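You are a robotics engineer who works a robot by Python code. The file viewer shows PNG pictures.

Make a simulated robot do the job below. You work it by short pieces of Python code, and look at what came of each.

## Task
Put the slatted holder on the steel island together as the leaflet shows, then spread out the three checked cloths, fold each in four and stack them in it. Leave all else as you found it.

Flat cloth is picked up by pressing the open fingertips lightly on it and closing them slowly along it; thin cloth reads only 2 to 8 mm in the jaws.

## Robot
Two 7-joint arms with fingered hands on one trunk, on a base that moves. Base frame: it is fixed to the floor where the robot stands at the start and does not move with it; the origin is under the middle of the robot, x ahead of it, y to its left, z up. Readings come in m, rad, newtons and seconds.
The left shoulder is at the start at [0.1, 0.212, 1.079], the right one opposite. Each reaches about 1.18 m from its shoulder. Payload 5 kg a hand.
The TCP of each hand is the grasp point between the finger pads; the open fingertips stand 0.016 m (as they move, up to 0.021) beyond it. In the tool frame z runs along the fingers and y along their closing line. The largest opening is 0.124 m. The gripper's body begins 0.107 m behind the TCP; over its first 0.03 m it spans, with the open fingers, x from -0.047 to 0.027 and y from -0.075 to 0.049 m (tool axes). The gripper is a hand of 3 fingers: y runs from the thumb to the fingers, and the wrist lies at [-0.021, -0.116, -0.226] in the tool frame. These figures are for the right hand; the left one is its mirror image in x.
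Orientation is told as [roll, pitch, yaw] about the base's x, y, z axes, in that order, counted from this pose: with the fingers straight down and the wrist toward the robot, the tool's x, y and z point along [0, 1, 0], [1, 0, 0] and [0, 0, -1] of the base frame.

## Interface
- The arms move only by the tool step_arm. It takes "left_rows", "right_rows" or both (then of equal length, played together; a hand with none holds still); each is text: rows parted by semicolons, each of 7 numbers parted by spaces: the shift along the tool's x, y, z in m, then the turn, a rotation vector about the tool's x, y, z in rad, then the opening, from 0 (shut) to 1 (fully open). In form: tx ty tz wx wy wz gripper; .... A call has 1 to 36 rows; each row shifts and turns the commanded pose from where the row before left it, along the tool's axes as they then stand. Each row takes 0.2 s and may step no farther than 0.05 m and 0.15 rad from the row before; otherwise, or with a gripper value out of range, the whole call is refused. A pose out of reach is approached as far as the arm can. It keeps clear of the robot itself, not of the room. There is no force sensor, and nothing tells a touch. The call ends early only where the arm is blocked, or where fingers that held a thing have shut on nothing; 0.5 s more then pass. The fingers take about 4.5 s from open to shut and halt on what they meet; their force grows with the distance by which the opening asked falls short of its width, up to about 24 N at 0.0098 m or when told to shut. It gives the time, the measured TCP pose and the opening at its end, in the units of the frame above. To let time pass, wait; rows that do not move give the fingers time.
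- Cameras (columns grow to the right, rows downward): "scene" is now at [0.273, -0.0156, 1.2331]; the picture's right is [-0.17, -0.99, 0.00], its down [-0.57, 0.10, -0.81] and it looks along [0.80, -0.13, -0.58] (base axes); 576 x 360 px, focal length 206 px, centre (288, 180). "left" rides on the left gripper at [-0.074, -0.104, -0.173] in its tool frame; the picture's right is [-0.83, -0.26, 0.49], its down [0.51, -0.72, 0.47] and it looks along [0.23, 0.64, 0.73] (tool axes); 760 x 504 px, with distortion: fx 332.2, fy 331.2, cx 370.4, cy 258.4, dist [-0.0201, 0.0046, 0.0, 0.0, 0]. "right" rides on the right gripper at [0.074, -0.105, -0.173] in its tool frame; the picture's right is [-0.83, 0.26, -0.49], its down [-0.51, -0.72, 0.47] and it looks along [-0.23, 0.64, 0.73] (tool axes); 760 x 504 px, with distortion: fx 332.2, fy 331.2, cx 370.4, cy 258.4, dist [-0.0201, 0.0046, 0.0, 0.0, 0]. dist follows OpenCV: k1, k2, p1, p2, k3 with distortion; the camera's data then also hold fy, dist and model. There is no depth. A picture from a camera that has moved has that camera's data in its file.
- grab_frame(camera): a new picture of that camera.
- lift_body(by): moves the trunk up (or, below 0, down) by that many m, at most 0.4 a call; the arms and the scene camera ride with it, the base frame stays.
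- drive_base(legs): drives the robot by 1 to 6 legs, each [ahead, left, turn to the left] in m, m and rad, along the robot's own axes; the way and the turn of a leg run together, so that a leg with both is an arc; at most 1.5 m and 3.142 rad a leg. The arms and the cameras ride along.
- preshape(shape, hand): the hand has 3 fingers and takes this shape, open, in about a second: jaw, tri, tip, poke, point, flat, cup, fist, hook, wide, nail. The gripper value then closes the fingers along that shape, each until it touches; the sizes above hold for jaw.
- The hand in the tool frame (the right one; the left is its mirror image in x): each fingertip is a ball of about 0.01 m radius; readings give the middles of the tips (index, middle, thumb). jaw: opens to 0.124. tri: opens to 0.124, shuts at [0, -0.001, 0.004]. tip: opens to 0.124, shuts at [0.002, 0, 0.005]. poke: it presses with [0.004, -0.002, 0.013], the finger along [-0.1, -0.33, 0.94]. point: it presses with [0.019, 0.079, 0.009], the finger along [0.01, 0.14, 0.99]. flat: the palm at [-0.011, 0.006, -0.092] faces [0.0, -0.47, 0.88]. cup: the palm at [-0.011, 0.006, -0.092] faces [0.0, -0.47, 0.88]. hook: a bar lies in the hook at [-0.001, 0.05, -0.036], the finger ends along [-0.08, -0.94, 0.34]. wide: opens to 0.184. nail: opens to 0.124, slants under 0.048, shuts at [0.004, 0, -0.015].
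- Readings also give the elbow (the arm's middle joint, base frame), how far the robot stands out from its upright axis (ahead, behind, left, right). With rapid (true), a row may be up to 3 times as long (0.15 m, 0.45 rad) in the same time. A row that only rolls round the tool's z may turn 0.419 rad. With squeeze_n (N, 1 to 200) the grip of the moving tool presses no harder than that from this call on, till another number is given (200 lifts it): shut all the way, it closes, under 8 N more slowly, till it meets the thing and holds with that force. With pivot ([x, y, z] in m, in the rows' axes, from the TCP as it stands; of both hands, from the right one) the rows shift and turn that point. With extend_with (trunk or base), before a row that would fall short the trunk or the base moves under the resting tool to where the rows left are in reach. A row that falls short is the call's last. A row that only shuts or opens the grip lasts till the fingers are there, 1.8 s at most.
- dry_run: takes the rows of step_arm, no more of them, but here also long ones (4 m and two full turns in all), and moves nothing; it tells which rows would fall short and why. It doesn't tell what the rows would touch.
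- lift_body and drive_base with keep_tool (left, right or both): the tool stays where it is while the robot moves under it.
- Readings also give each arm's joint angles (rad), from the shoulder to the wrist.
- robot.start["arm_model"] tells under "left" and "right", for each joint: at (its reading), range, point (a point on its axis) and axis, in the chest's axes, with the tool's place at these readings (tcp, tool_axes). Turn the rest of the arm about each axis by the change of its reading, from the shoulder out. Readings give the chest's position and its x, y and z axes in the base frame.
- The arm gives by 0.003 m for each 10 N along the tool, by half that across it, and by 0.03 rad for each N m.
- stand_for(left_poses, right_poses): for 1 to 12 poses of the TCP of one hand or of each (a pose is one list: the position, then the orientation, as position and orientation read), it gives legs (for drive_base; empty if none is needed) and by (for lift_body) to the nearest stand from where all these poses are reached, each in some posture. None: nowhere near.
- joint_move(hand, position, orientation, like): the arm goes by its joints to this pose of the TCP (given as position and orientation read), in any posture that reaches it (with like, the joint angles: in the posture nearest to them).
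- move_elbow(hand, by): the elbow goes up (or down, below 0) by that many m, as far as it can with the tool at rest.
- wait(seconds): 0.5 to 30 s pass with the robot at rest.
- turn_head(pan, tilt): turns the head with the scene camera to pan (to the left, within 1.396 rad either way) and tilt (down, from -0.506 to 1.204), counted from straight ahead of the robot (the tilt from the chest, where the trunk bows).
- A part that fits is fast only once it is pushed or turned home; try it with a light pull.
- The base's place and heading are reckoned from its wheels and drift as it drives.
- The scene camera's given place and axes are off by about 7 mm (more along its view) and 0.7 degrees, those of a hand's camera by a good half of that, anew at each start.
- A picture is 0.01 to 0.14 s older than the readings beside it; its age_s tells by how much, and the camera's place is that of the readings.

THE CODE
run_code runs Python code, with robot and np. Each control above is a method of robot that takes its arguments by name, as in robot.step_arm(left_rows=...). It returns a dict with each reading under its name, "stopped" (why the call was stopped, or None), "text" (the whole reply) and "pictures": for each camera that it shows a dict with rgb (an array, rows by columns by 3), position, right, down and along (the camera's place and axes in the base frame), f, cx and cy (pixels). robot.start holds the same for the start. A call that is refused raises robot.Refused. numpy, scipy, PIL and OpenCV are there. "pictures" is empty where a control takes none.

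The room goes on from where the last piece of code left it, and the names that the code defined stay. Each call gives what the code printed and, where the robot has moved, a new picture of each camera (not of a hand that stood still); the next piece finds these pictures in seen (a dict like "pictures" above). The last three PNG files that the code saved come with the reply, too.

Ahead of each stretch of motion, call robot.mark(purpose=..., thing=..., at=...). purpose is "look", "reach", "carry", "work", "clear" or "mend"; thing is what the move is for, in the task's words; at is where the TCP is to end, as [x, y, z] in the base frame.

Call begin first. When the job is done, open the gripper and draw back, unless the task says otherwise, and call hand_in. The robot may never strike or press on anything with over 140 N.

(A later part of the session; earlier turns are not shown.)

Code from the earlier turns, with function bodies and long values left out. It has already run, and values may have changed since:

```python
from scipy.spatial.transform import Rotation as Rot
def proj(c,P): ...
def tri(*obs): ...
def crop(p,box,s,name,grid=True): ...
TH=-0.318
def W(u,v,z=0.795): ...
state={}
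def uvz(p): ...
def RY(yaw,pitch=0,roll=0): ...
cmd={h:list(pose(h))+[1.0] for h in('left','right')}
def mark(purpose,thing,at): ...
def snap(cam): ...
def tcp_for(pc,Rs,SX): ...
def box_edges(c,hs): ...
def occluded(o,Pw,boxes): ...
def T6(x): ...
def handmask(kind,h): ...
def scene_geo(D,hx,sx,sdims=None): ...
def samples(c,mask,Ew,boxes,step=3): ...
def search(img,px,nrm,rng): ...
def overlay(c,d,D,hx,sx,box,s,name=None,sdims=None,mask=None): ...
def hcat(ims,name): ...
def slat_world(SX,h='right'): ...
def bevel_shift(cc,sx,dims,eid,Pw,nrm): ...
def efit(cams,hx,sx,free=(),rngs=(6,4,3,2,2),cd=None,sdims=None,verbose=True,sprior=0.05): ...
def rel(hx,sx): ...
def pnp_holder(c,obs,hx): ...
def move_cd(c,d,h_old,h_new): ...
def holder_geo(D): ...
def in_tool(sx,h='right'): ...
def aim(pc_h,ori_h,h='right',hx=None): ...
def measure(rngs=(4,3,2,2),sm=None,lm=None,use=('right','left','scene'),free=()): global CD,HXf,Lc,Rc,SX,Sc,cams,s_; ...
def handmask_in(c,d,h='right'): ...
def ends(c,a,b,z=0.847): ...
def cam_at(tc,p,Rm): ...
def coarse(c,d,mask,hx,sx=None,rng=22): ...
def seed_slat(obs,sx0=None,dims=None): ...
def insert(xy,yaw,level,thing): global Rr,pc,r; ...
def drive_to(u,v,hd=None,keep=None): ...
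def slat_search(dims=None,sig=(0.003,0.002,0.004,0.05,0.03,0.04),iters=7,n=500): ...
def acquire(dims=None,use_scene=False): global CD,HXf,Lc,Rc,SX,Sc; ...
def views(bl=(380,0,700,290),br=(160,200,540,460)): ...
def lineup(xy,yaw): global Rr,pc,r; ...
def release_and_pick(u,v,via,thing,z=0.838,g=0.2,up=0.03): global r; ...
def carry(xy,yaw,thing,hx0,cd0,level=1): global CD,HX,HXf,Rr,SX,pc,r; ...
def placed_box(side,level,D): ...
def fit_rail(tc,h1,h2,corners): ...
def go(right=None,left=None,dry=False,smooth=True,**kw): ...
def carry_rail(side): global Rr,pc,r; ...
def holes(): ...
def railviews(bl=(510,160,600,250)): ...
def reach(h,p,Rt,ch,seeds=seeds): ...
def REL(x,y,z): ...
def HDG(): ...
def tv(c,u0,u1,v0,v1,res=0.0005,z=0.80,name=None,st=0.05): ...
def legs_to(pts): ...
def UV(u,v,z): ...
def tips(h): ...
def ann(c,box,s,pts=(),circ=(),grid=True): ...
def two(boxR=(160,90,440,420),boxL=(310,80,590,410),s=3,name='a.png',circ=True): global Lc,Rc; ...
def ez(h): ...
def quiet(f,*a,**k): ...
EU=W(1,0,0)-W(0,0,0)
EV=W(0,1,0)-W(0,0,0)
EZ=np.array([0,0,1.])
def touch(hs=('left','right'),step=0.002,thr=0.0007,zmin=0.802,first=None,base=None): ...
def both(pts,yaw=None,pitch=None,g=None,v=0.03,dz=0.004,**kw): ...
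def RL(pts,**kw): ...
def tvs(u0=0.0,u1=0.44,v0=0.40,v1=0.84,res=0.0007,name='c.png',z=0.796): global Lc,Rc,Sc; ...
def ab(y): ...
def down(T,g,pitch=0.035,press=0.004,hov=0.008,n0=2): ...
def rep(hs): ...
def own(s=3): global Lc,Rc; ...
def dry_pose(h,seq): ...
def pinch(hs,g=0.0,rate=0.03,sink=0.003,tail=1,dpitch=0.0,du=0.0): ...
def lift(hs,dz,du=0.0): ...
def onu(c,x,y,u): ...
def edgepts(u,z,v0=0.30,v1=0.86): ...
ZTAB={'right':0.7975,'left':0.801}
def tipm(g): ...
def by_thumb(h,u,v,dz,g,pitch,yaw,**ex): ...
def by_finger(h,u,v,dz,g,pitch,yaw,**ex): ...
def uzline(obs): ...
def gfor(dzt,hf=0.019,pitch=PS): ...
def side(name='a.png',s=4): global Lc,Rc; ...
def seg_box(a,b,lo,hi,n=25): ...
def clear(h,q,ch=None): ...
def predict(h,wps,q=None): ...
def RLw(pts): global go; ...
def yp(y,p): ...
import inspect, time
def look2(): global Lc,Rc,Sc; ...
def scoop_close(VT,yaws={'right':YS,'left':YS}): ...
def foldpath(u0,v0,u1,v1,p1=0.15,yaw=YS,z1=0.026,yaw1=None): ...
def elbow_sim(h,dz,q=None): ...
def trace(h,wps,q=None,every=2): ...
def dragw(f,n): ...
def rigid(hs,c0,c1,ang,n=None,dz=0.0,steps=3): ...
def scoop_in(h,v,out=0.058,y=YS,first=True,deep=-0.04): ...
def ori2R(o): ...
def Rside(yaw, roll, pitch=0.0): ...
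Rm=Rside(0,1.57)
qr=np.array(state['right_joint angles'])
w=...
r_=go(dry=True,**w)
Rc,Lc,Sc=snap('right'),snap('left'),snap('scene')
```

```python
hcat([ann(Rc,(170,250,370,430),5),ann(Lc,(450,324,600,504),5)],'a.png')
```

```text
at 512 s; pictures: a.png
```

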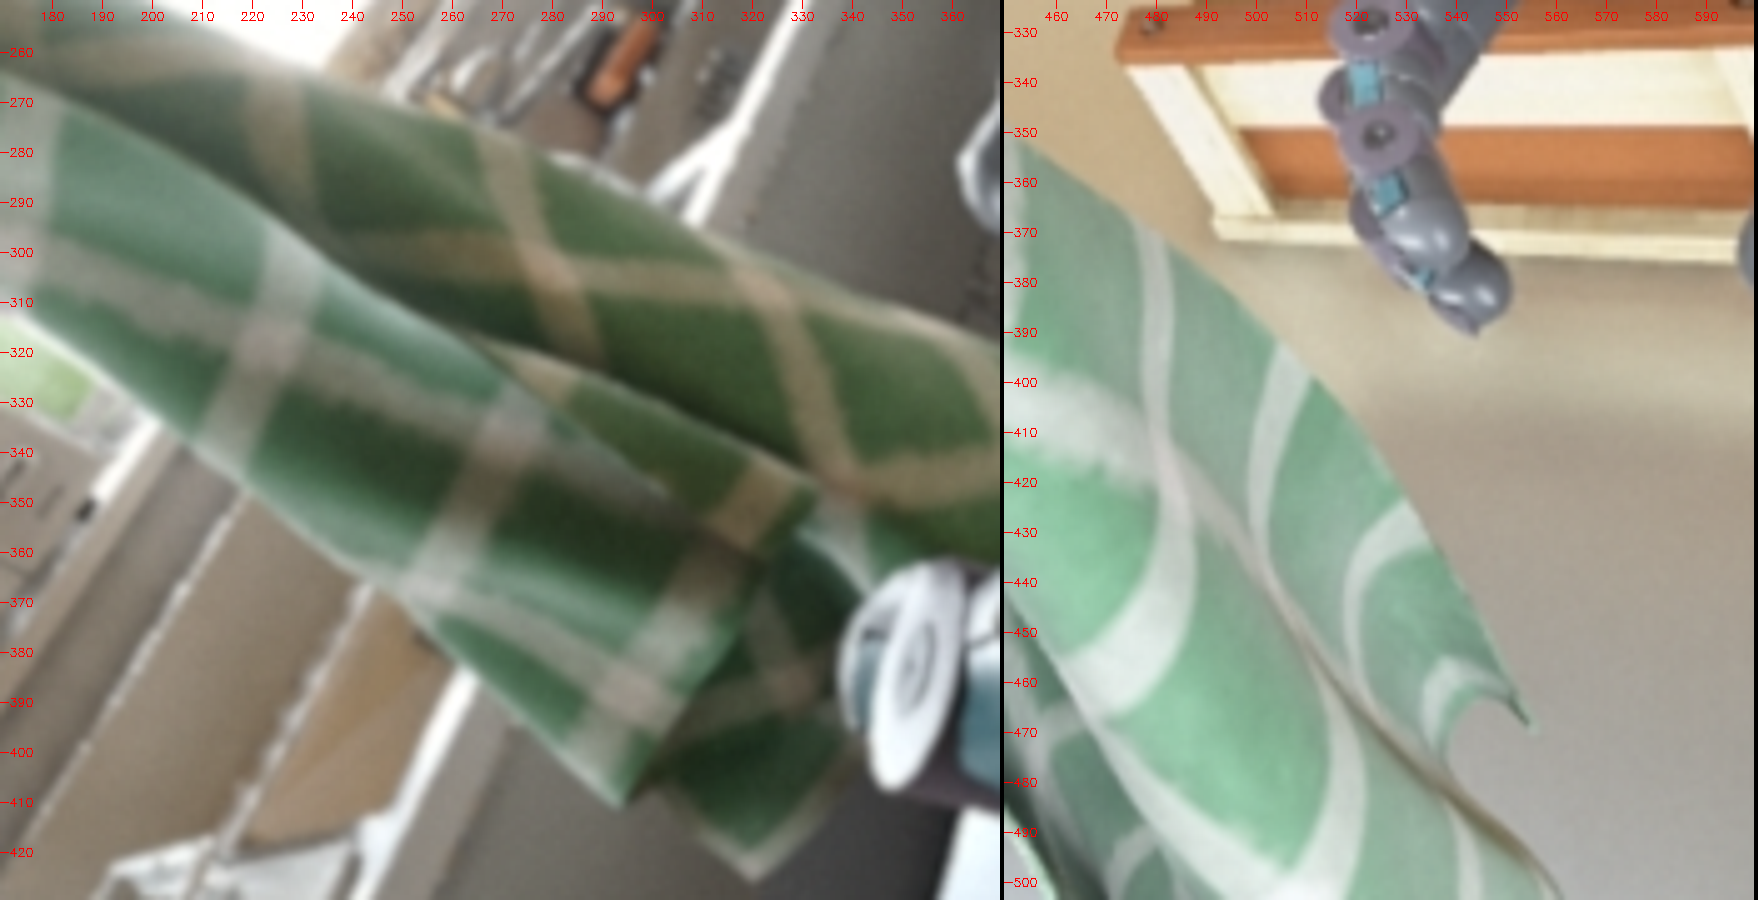

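```python
pts_=dict(s3edge=[(Rc,227,297),(Lc,508,395),(Sc,288,64)],s2edge=[(Rc,273,327),(Lc,532,426),(Sc,288,87)],s1edge=[(Rc,315,357),(Lc,550,461),(Sc,287,106)],corner=[(Rc,324,362),(Lc,555,469),(Sc,286,111)],
 s2c8=[(Rc,268,340),(Lc,520,460),(Sc,274,92)],s1c8=[(Sc,279,111),(Lc,538,481)],s1c7=[(Rc,300,391),(Sc,263,117)],s2c7=[(Rc,255,367),(Sc,257,97)],s3c8=[(Rc,222,321),(Lc,502,437),(Sc,270,70)])
for k,o in pts_.items():
    P,e=tri(*o); P2,e2=tri(*o[:2]); print(k,uvz(P),e,uvz(P2),e2)
T_=tips('right'); print([uvz(t) for t in T_]); print(proj(Lc,T_),proj(Sc,T_))
```

```text
s3edge [0.0524 0.5792 1.1221] [0.005, 0.0048, 0.0039] [0.0525 0.5837 1.1226] [0.004, 0.004]
s2edge [0.0498 0.5785 1.0787] [0.0048, 0.0049, 0.0032] [0.0501 0.5819 1.0793] [0.0043, 0.0043]
s1edge [0.049  0.5822 1.035 ] [0.0069, 0.0066, 0.0048] [0.0494 0.5865 1.0339] [0.0059, 0.0059]
corner [0.049  0.5839 1.0241] [0.0059, 0.0059, 0.0038] [0.0493 0.5873 1.0236] [0.0053, 0.0053]
s2c8 [0.0529 0.609  1.0701] [0.0073, 0.0088, 0.004] [0.053  0.6116 1.0727] [0.0076, 0.0076]
s1c8 [0.0711 0.5971 1.0156] [0.0006, 0.0006] [0.0711 0.5971 1.0156] [0.0006, 0.0006]
s1c7 [0.0273 0.6324 1.0168] [0.0025, 0.0025] [0.0273 0.6324 1.0168] [0.0025, 0.0025]
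s2c7 [0.0301 0.6425 1.0622] [0.0014, 0.0014] [0.0301 0.6425 1.0622] [0.0014, 0.0014]
s3c8 [0.049  0.6149 1.1133] [0.007, 0.0072, 0.0023] [0.049  0.6175 1.1144] [0.0069, 0.0069]
[array([0.0746, 0.4939, 1.0474]), array([0.0746, 0.4894, 1.0245]), array([0.0047, 0.4906, 1.0385])]
[[542.1052 371.1293]
 [550.8994 381.452 ]
 [619.8073 377.7488]] [[322.1421  97.2579]
 [322.9563 106.7369]
 [327.2994 113.0699]]
at 512 s; pictures: none, as the robot has not moved
```

```python
wr=[dict(p=W(0.058,0.55,1.045),g=0.29,n=5),dict(p=W(0.058,0.60,1.044),n=5)]
mark('mend','green checked cloth',wr[-1]['p'])
quiet(go,right=wr); rep(['right']); time.sleep(0.5)
Rc,Lc,Sc=snap('right'),snap('left'),snap('scene')
hcat([ann(Rc,(250,230,450,410),5),ann(Lc,(450,324,640,504),5)],'a.png'); crop(Sc,(230,50,350,150),8,'c.png')
```

```text
right uvz [0.0575 0.5988 1.0427] ez -0.0013 open 0.0375 [[0.0089, 0.0279, 0.0047], [-0.0155, 0.0274, 0.0055], [-0.0002, -0.0287, 0.0031]] [ 0.0107 -0.006  -0.0033]
at 516 s; pictures: scene, right, a.png, c.png
```

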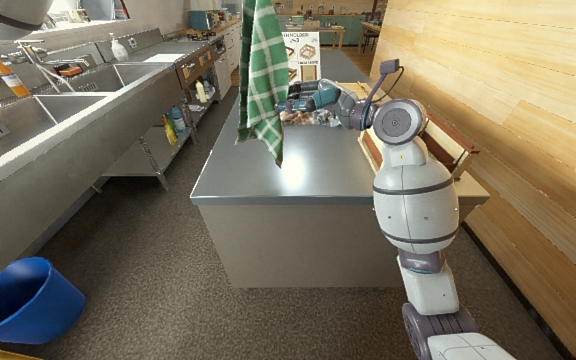

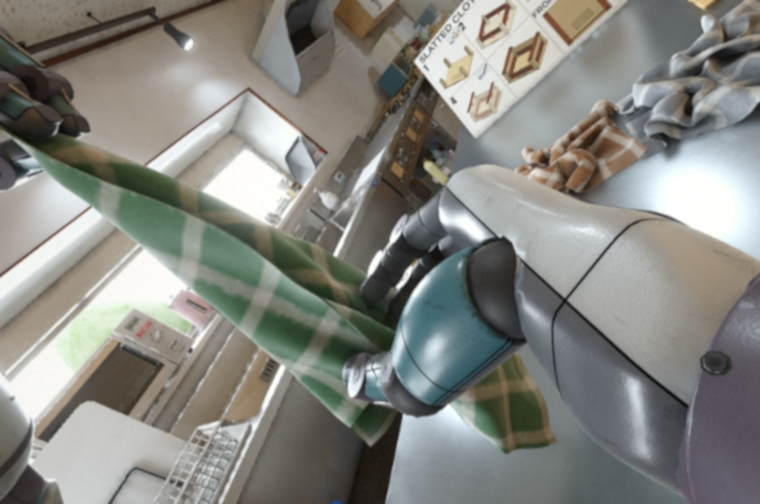

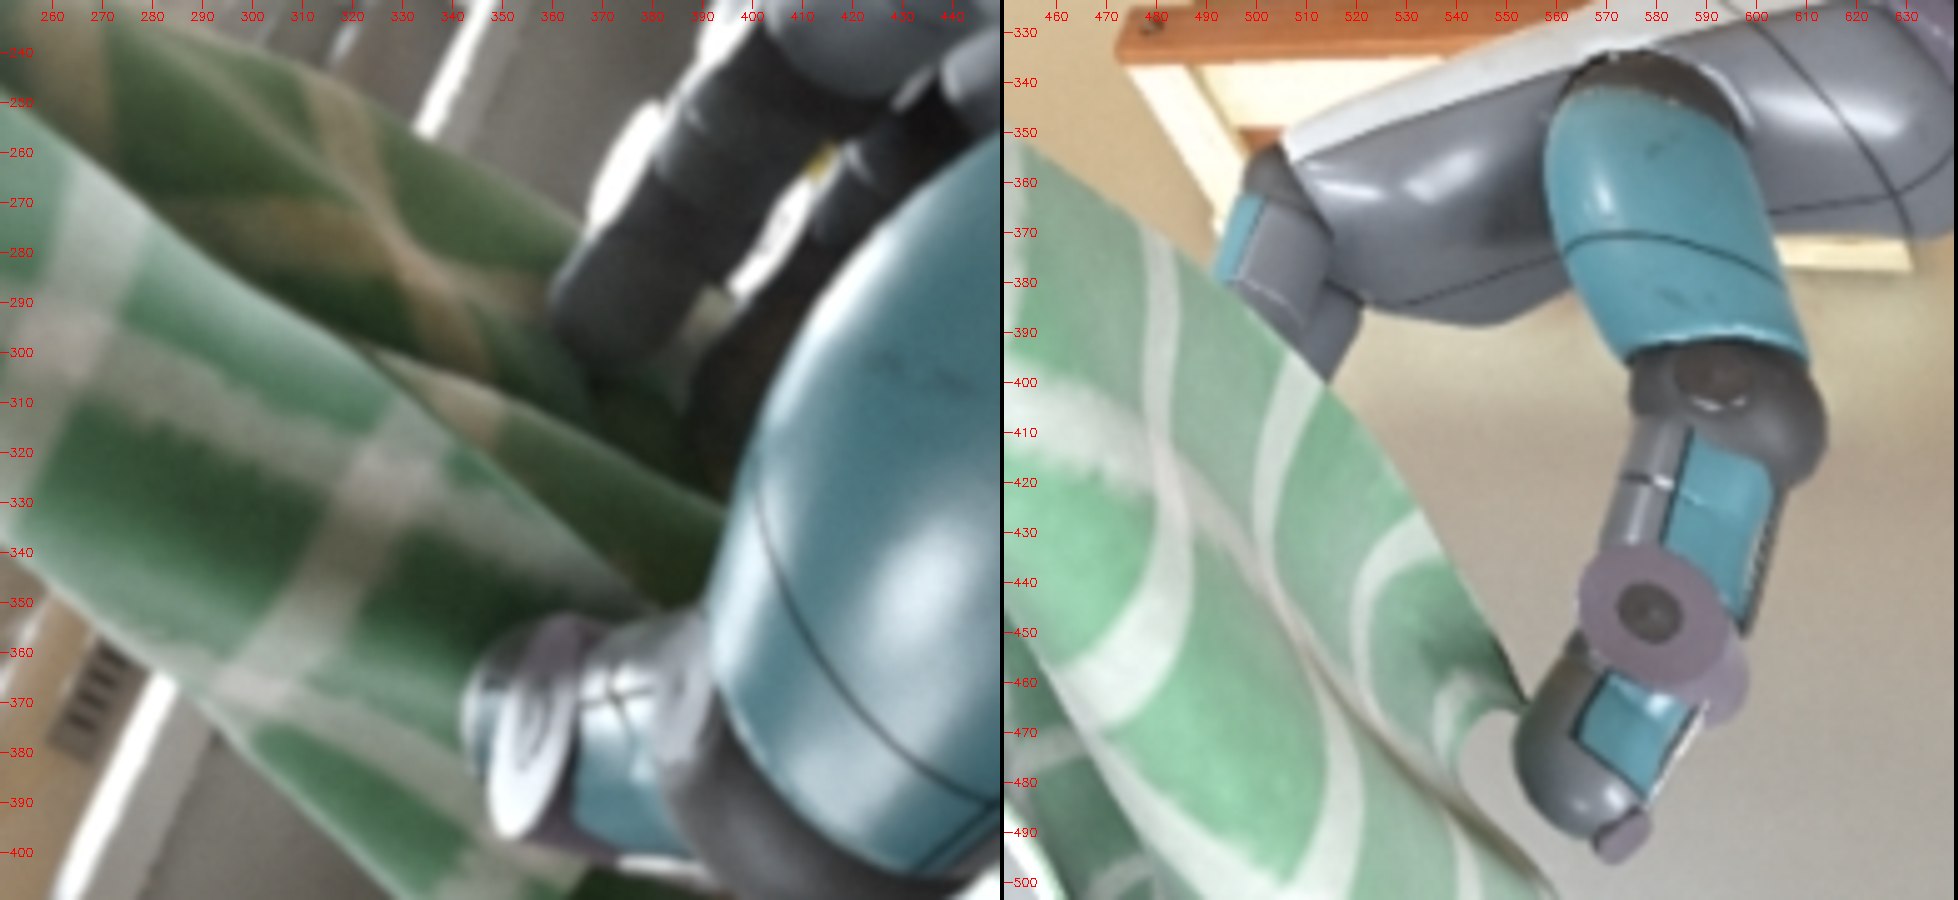

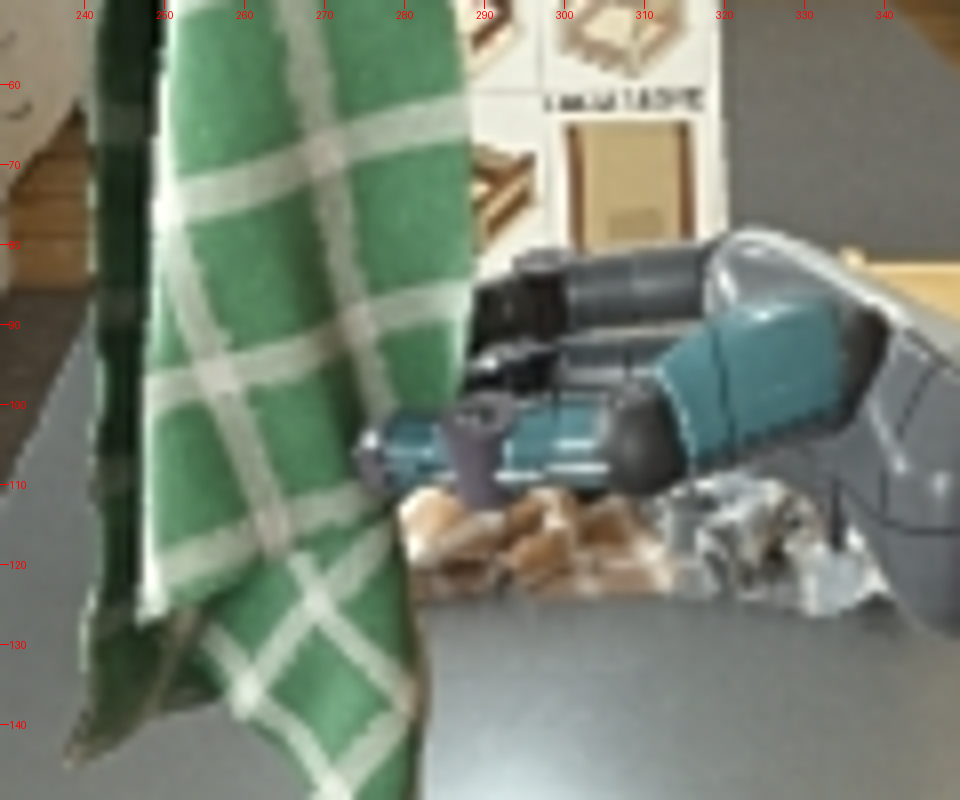

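```python
try: quiet(go,smooth=False,right=[dict(g=0.11,n=4),dict(g=0.0,n=1),dict(n=4)])
except RuntimeError as e: print(e)
rep(['right'])
Rc,Lc,Sc=snap('right'),snap('left'),snap('scene')
hcat([ann(Rc,(250,230,450,410),5),ann(Lc,(450,324,640,504),5)],'a.png')
# swing the top edge from upright to level
c0=(uvz(cmd['right'][0])+uvz(cmd['left'][0]))/2; d0=uvz(cmd['left'][0])-uvz(cmd['right'][0]); print(c0,d0,np.linalg.norm(d0))
from scipy.spatial.transform import Slerp
def swing(c1,sep,Rend,K=4,n=5):
    w={'right':[],'left':[]}; a0=np.arctan2(d0[2],d0[1]); s0=np.linalg.norm(d0)
    for k in range(1,K+1):
        f=k/K; a=a0*(1-f); s_=s0+(sep-s0)*f; d=np.array([d0[0]*(1-f),s_*np.cos(a),s_*np.sin(a)]); c=c0*(1-f)+np.array(c1)*f
        for h,sg in(('right',-1),('left',1)):
            Rm=Slerp([0,1],Rot.from_matrix([cmd[h][1],Rend[h]]))(f).as_matrix()
            w[h].append(dict(p=W(*(c+sg*d/2))+(0.0035*f*EZ if h=='left' else 0),R=Rm,n=n))
    return w
w=swing((0.06,0.57,1.165),0.232,{'right':RY(TH+0.15,-0.2),'left':RY(TH-0.15,-0.2)})
for h in w: predict(h,w[h])
r_=go(dry=True,**w)
```

```text
right uvz [0.0575 0.5985 1.0428] ez -0.0012 open 0.0056 [[0.0092, 0.0099, 0.004], [-0.0152, 0.0099, 0.0029], [0.0, -0.0061, 0.0007]] [ 0.0107 -0.006  -0.0033]
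[0.064  0.62   1.1545] [0.012 0.04  0.221] 0.2249110935458719
right pred clear holder/table [0.101 0.105] end elbow [-0.1794  0.1273  1.0322] q [ 2.0309  0.5603 -0.6377  1.9457 -2.2269  1.905  -2.3993] e 0.0000
left pred clear holder/table [0.553 0.332] end elbow [-0.2154  1.0796  1.1222] q [ 2.2739  0.7192 -0.9823  1.9398  1.1113 -1.6806  0.9051] e 0.0000
20 every row is in reach
at 521 s; pictures: scene, right, a.png
```

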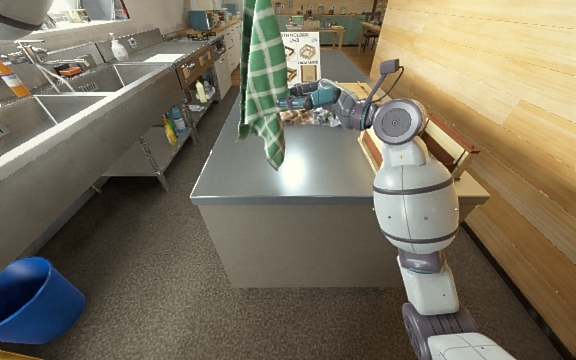

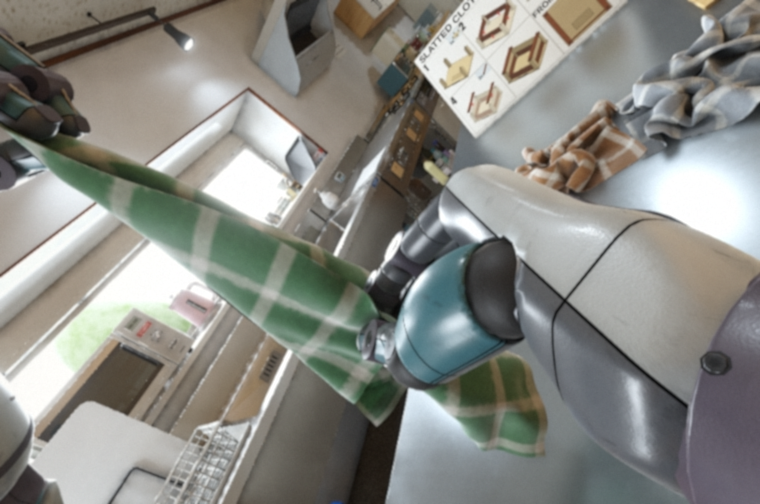

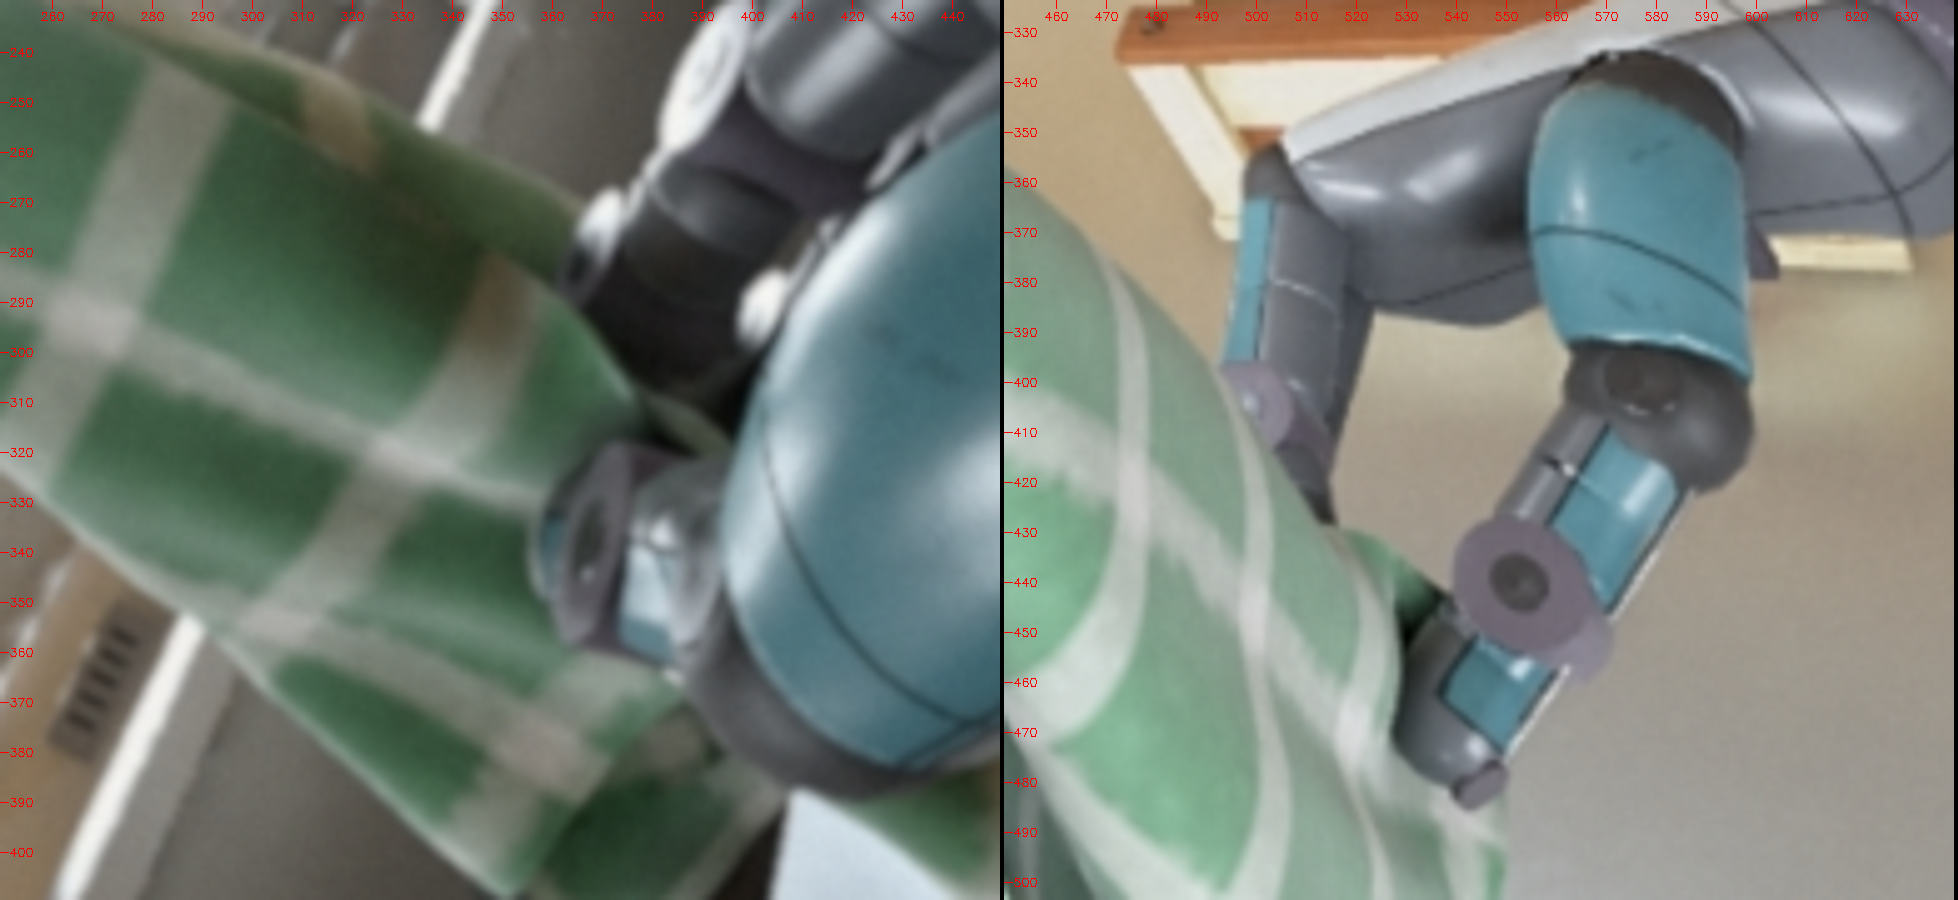

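```python
mark('mend','green checked cloth',w['right'][-1]['p'])
try: quiet(go,**w)
except RuntimeError as e: print(e)
rep(w); time.sleep(1.5); Rc,Lc,Sc=snap('right'),snap('left'),snap('scene'); crop(Sc,(190,0,390,200),5,'c.png')
hcat([ann(Rc,(0,20,260,280),3),ann(Lc,(490,10,750,270),3)],'a.png')
```

```text
right uvz [0.0602 0.4536 1.1641] ez -0.0009 open 0.0027 [[0.0078, 0.0099, 0.0054], [-0.0152, 0.0099, 0.0029], [-0.0014, -0.0063, 0.001]] [ 0.005  -0.0038 -0.0059]
left uvz [0.0599 0.6867 1.1678] ez -0.0007 open 0.0048 [[-0.0091, 0.0079, 0.0039], [0.0156, 0.0084, 0.002], [0.001, -0.0068, 0.0007]] [0.001 0.    0.   ]
at 528 s; pictures: scene, right, left, c.png, a.png
```

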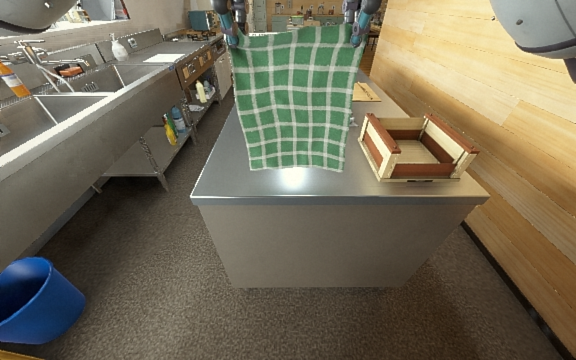

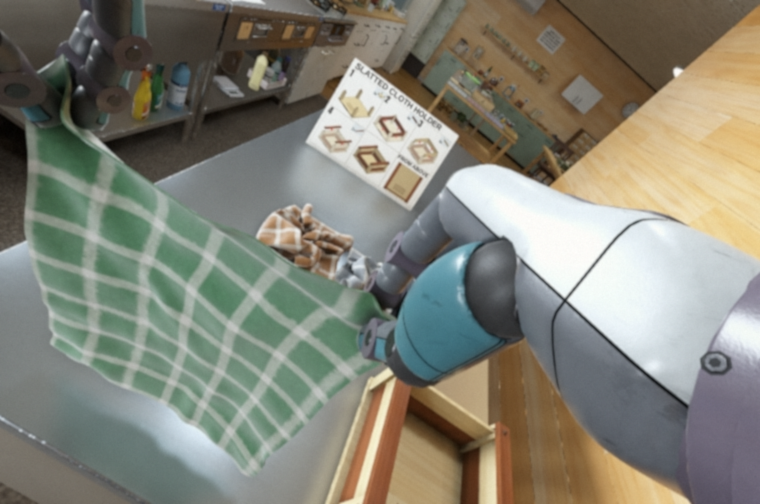

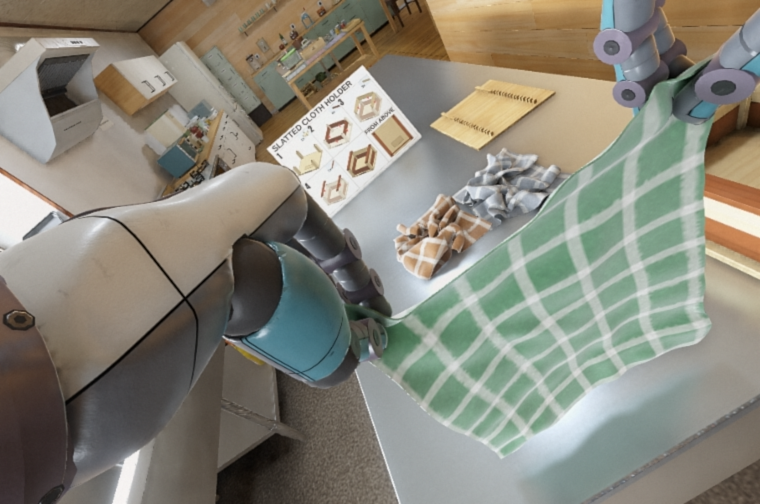

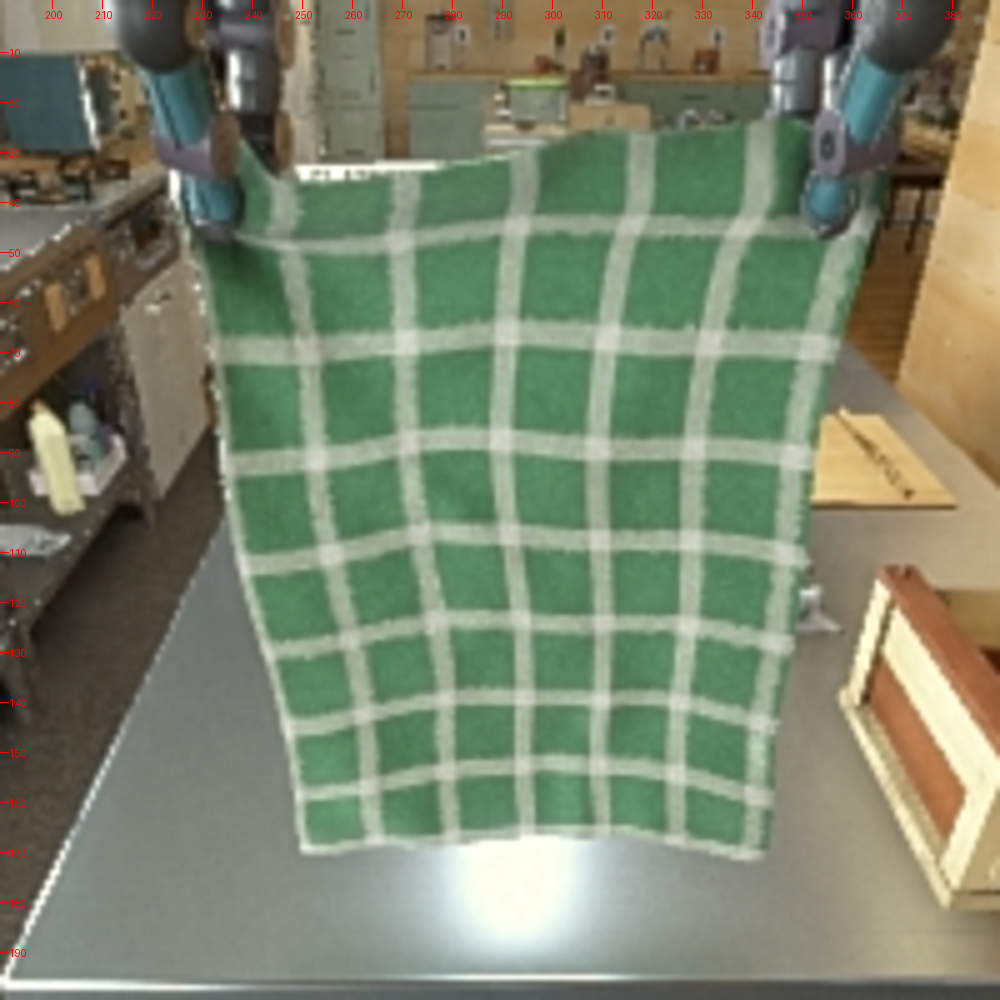

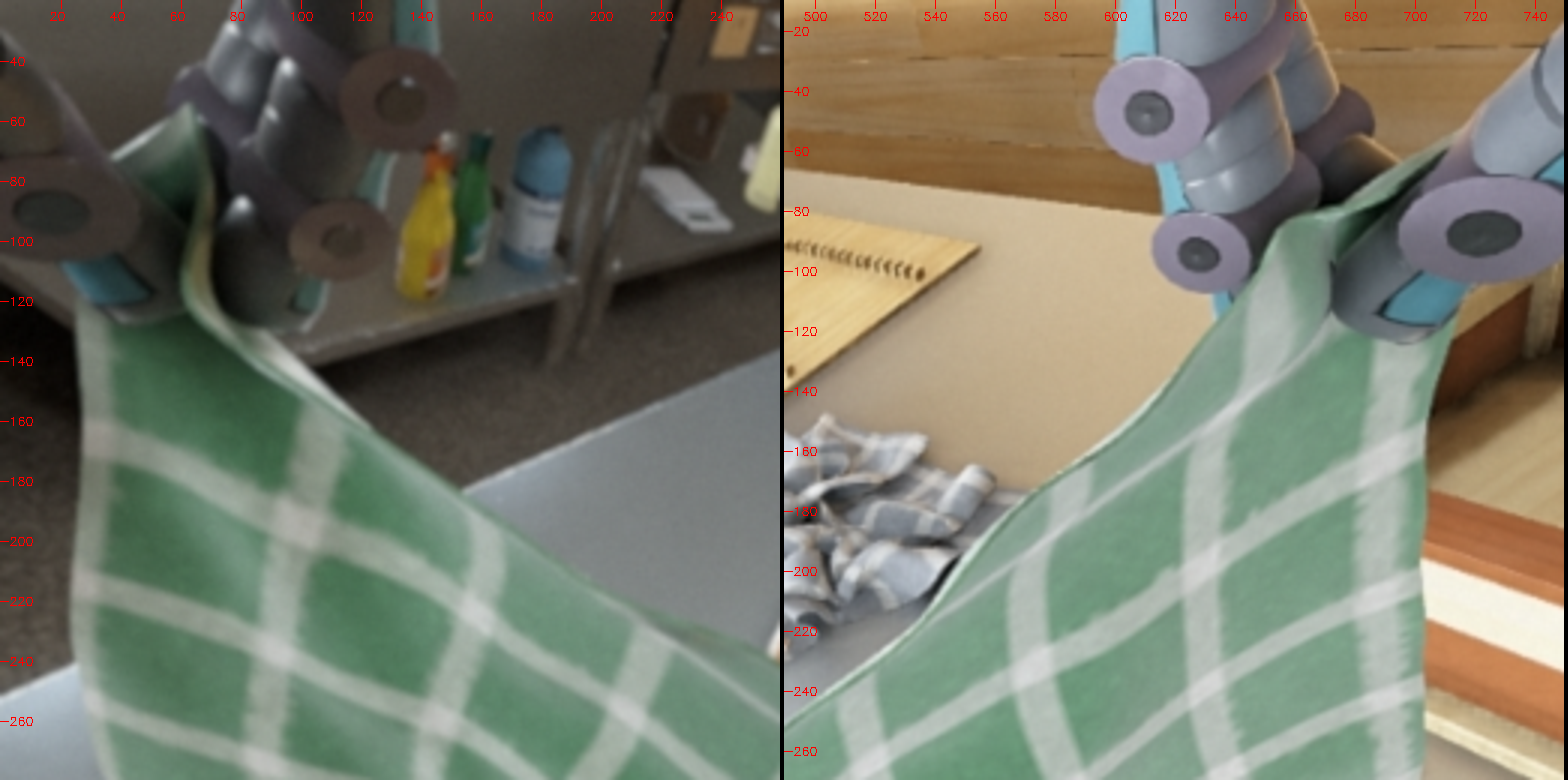

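```python
pts_=dict(BL=[(Rc,51,343),(Lc,502,458),(Sc,250,170)],BR=[(Rc,248,475),(Lc,712,326),(Sc,342,171)],
 l7=[(Rc,99,193),(Sc,252,69)],r7=[(Lc,630,199),(Sc,330,68)],r8=[(Lc,636,143),(Sc,338,45)],rtop=[(Lc,658,86),(Sc,341,24)],m5=[(Sc,292,106)])
for k,o in pts_.items():
    if len(o)>1:
        P,e=tri(*o); P2,e2=tri(*o[:2]); print(k,uvz(P),e,uvz(P2),e2)
for y in (25,45,68,90,109,126,141,155,169): print(y,onu(Sc,330,y,0.058))
```

```text
BL [0.0594 0.6941 0.8385] [0.003, 0.0048, 0.0048] [0.063  0.6998 0.826 ] [0.0028, 0.0028]
BR [0.0547 0.4158 0.8403] [0.0061, 0.0069, 0.0021] [0.0465 0.4259 0.8708] [0.0049, 0.0049]
l7 [0.0622 0.652  1.1112] [0.0002, 0.0002] [0.0622 0.652  1.1112] [0.0002, 0.0002]
r7 [0.0695 0.4871 1.1098] [0.003, 0.003] [0.0695 0.4871 1.1098] [0.003, 0.003]
r8 [0.0718 0.4765 1.1508] [0.0038, 0.0038] [0.0718 0.4765 1.1508] [0.0038, 0.0038]
rtop [0.0595 0.476  1.1879] [0.0003, 0.0003] [0.0595 0.476  1.1879] [0.0003, 0.0003]
25 [0.058  0.4965 1.1868]
45 [0.058  0.4922 1.1551]
68 [0.058  0.4867 1.1141]
90 [0.058  0.4807 1.0695]
109 [0.058  0.4748 1.0257]
126 [0.058  0.4689 0.9817]
141 [0.058  0.463  0.9383]
155 [0.058  0.4569 0.8933]
169 [0.058  0.4502 0.8431]
at 528 s; pictures: none, as the robot has not moved
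```

```python
VH={'right':0.453,'left':0.688}
def uh(pts,VH=None,yaw=0.15,du={'right':0,'left':0}):
    VH=VH or globals()['VH']
    return {h:[dict(p=W(u+du[h],VH[h],ZTAB[h]+H),R=RY(TH+(yaw if h=='right' else -yaw),pt),n=n) for u,H,pt,n in pts] for h in VH}
w=uh([(0.035,0.336,-0.2,4),(0.07,0.305,-0.2,3),(0.13,0.24,-0.15,4),(0.18,0.185,-0.1,4)])
for h in w: predict(h,w[h])
r_=go(dry=True,**w)
if 'every row' in r_['text']:
    mark('work','green checked cloth',w['right'][-1]['p'])
    quiet(go,**w); rep(w); time.sleep(0.3)
    tvs(0.0,0.3,0.38,0.74,0.0007,name='b.png',z=0.799); crop(Sc,(200,90,400,210),6,'c.png')
```

```text
right pred clear holder/table [0.129 0.193] end elbow [-0.2009  0.1032  0.9954] q [ 1.9477  0.6358 -0.9505  1.7249 -2.2539  1.5071 -2.4246] e 0.0000
left pred clear holder/table [0.44  0.245] end elbow [-0.2007  1.0598  1.0376] q [ 2.0637  0.6719 -1.1135  1.7223  0.9606 -1.4323  0.7943] e 0.0000
15 every row is in reach
right uvz [0.1799 0.453  0.9816] ez -0.0009 open 0.0027 [[0.0078, 0.0099, 0.0054], [-0.0152, 0.0099, 0.0029], [-0.0014, -0.0063, 0.001]] [ 0.002  -0.0023 -0.007 ]
left uvz [0.1802 0.688  0.9844] ez -0.0016 open 0.0047 [[-0.0091, 0.0079, 0.0039], [0.0151, 0.0093, 0.003], [0.001, -0.0068, 0.0007]] [0.001 0.005 0.   ]
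at 533 s; pictures: scene, right, left, b.png, c.png
```

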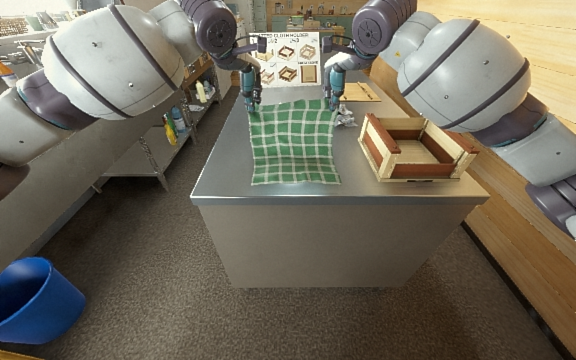

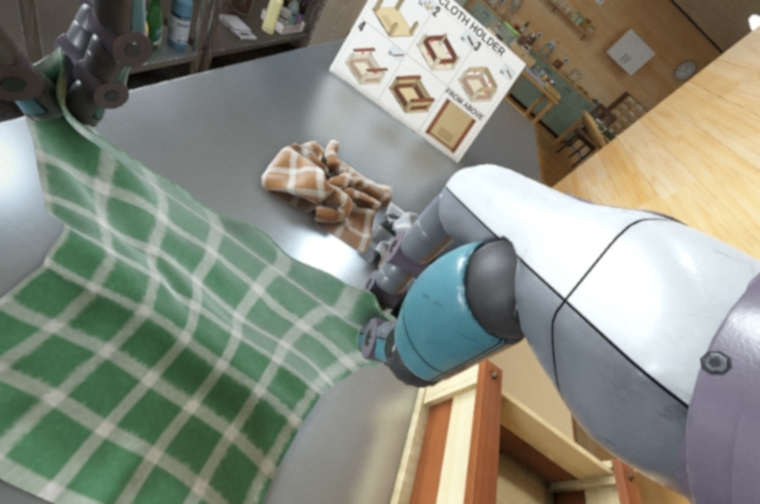

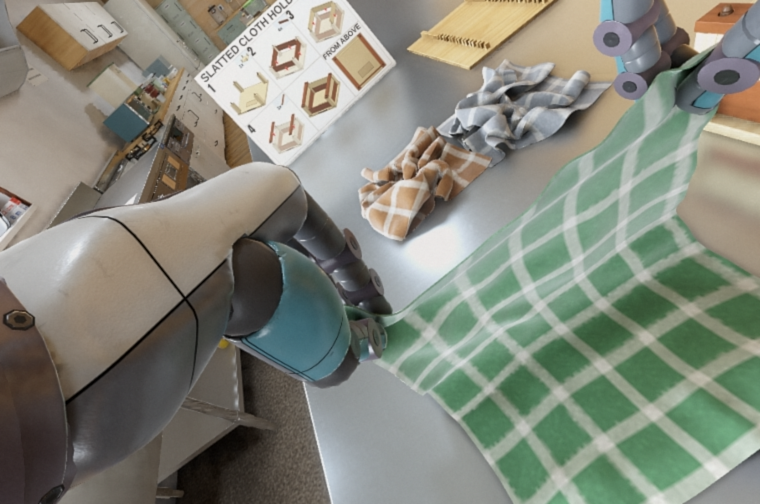

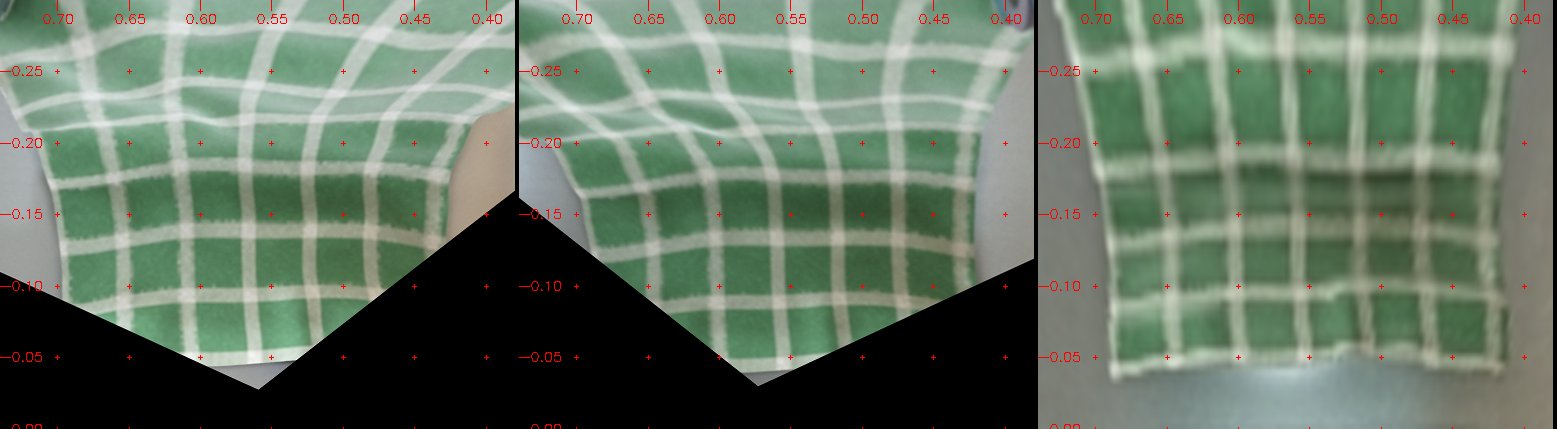

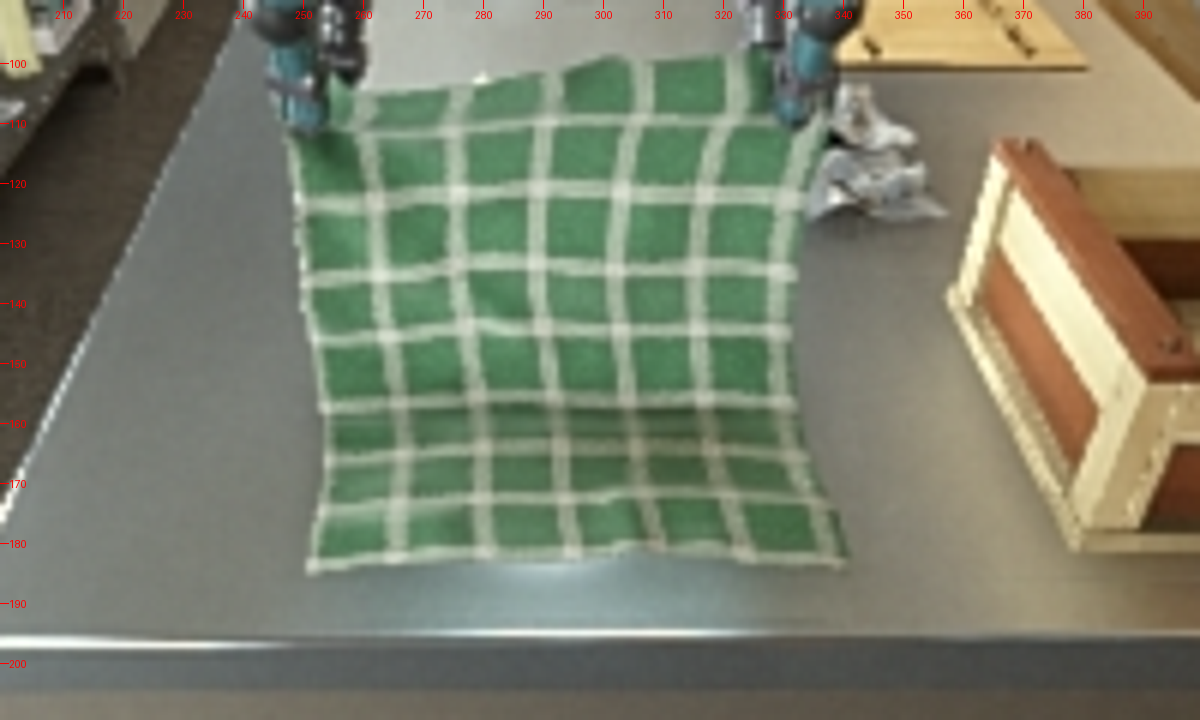

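```python
VH={'right':0.449,'left':0.684}
w=uh([(0.218,0.146,-0.1,3),(0.197,0.135,-0.15,2),(0.165,0.105,-0.3,3),(0.132,0.07,-0.45,3)],VH)
for h in w: predict(h,w[h])
r_=go(dry=True,**w)
if 'every row' in r_['text']:
    mark('work','green checked cloth',W(0.08,0.449,0.82))
    quiet(go,**w); rep(w); time.sleep(0.3)
    tvs(0.0,0.3,0.38,0.74,0.0007,name='b.png',z=0.803); crop(Sc,(200,90,400,210),6,'c.png')
```

```text
right pred clear holder/table [0.097 0.146] end elbow [-0.2919  0.036   0.9021] q [ 1.6238  0.8151 -0.9873  2.0672 -2.7445  1.1929 -2.1587] e 0.0000
left pred clear holder/table [0.391 0.152] end elbow [-0.2724  1.1196  0.9488] q [ 1.7826  0.8358 -1.1805  2.0662  0.4027 -1.1785  1.1148] e 0.0000
11 every row is in reach
right uvz [0.1318 0.4496 0.8668] ez -0.0007 open 0.0026 [[0.0078, 0.0099, 0.0054], [-0.0147, 0.0075, 0.0032], [-0.0008, -0.0056, 0.0015]] [ 0.001   0.0018 -0.0099]
left uvz [0.1308 0.6847 0.8697] ez -0.0013 open 0.0047 [[-0.0091, 0.0079, 0.0039], [0.0151, 0.0093, 0.003], [0.001, -0.0068, 0.0007]] [0.002 0.004 0.   ]
at 536 s; pictures: scene, right, left, b.png, c.png
```

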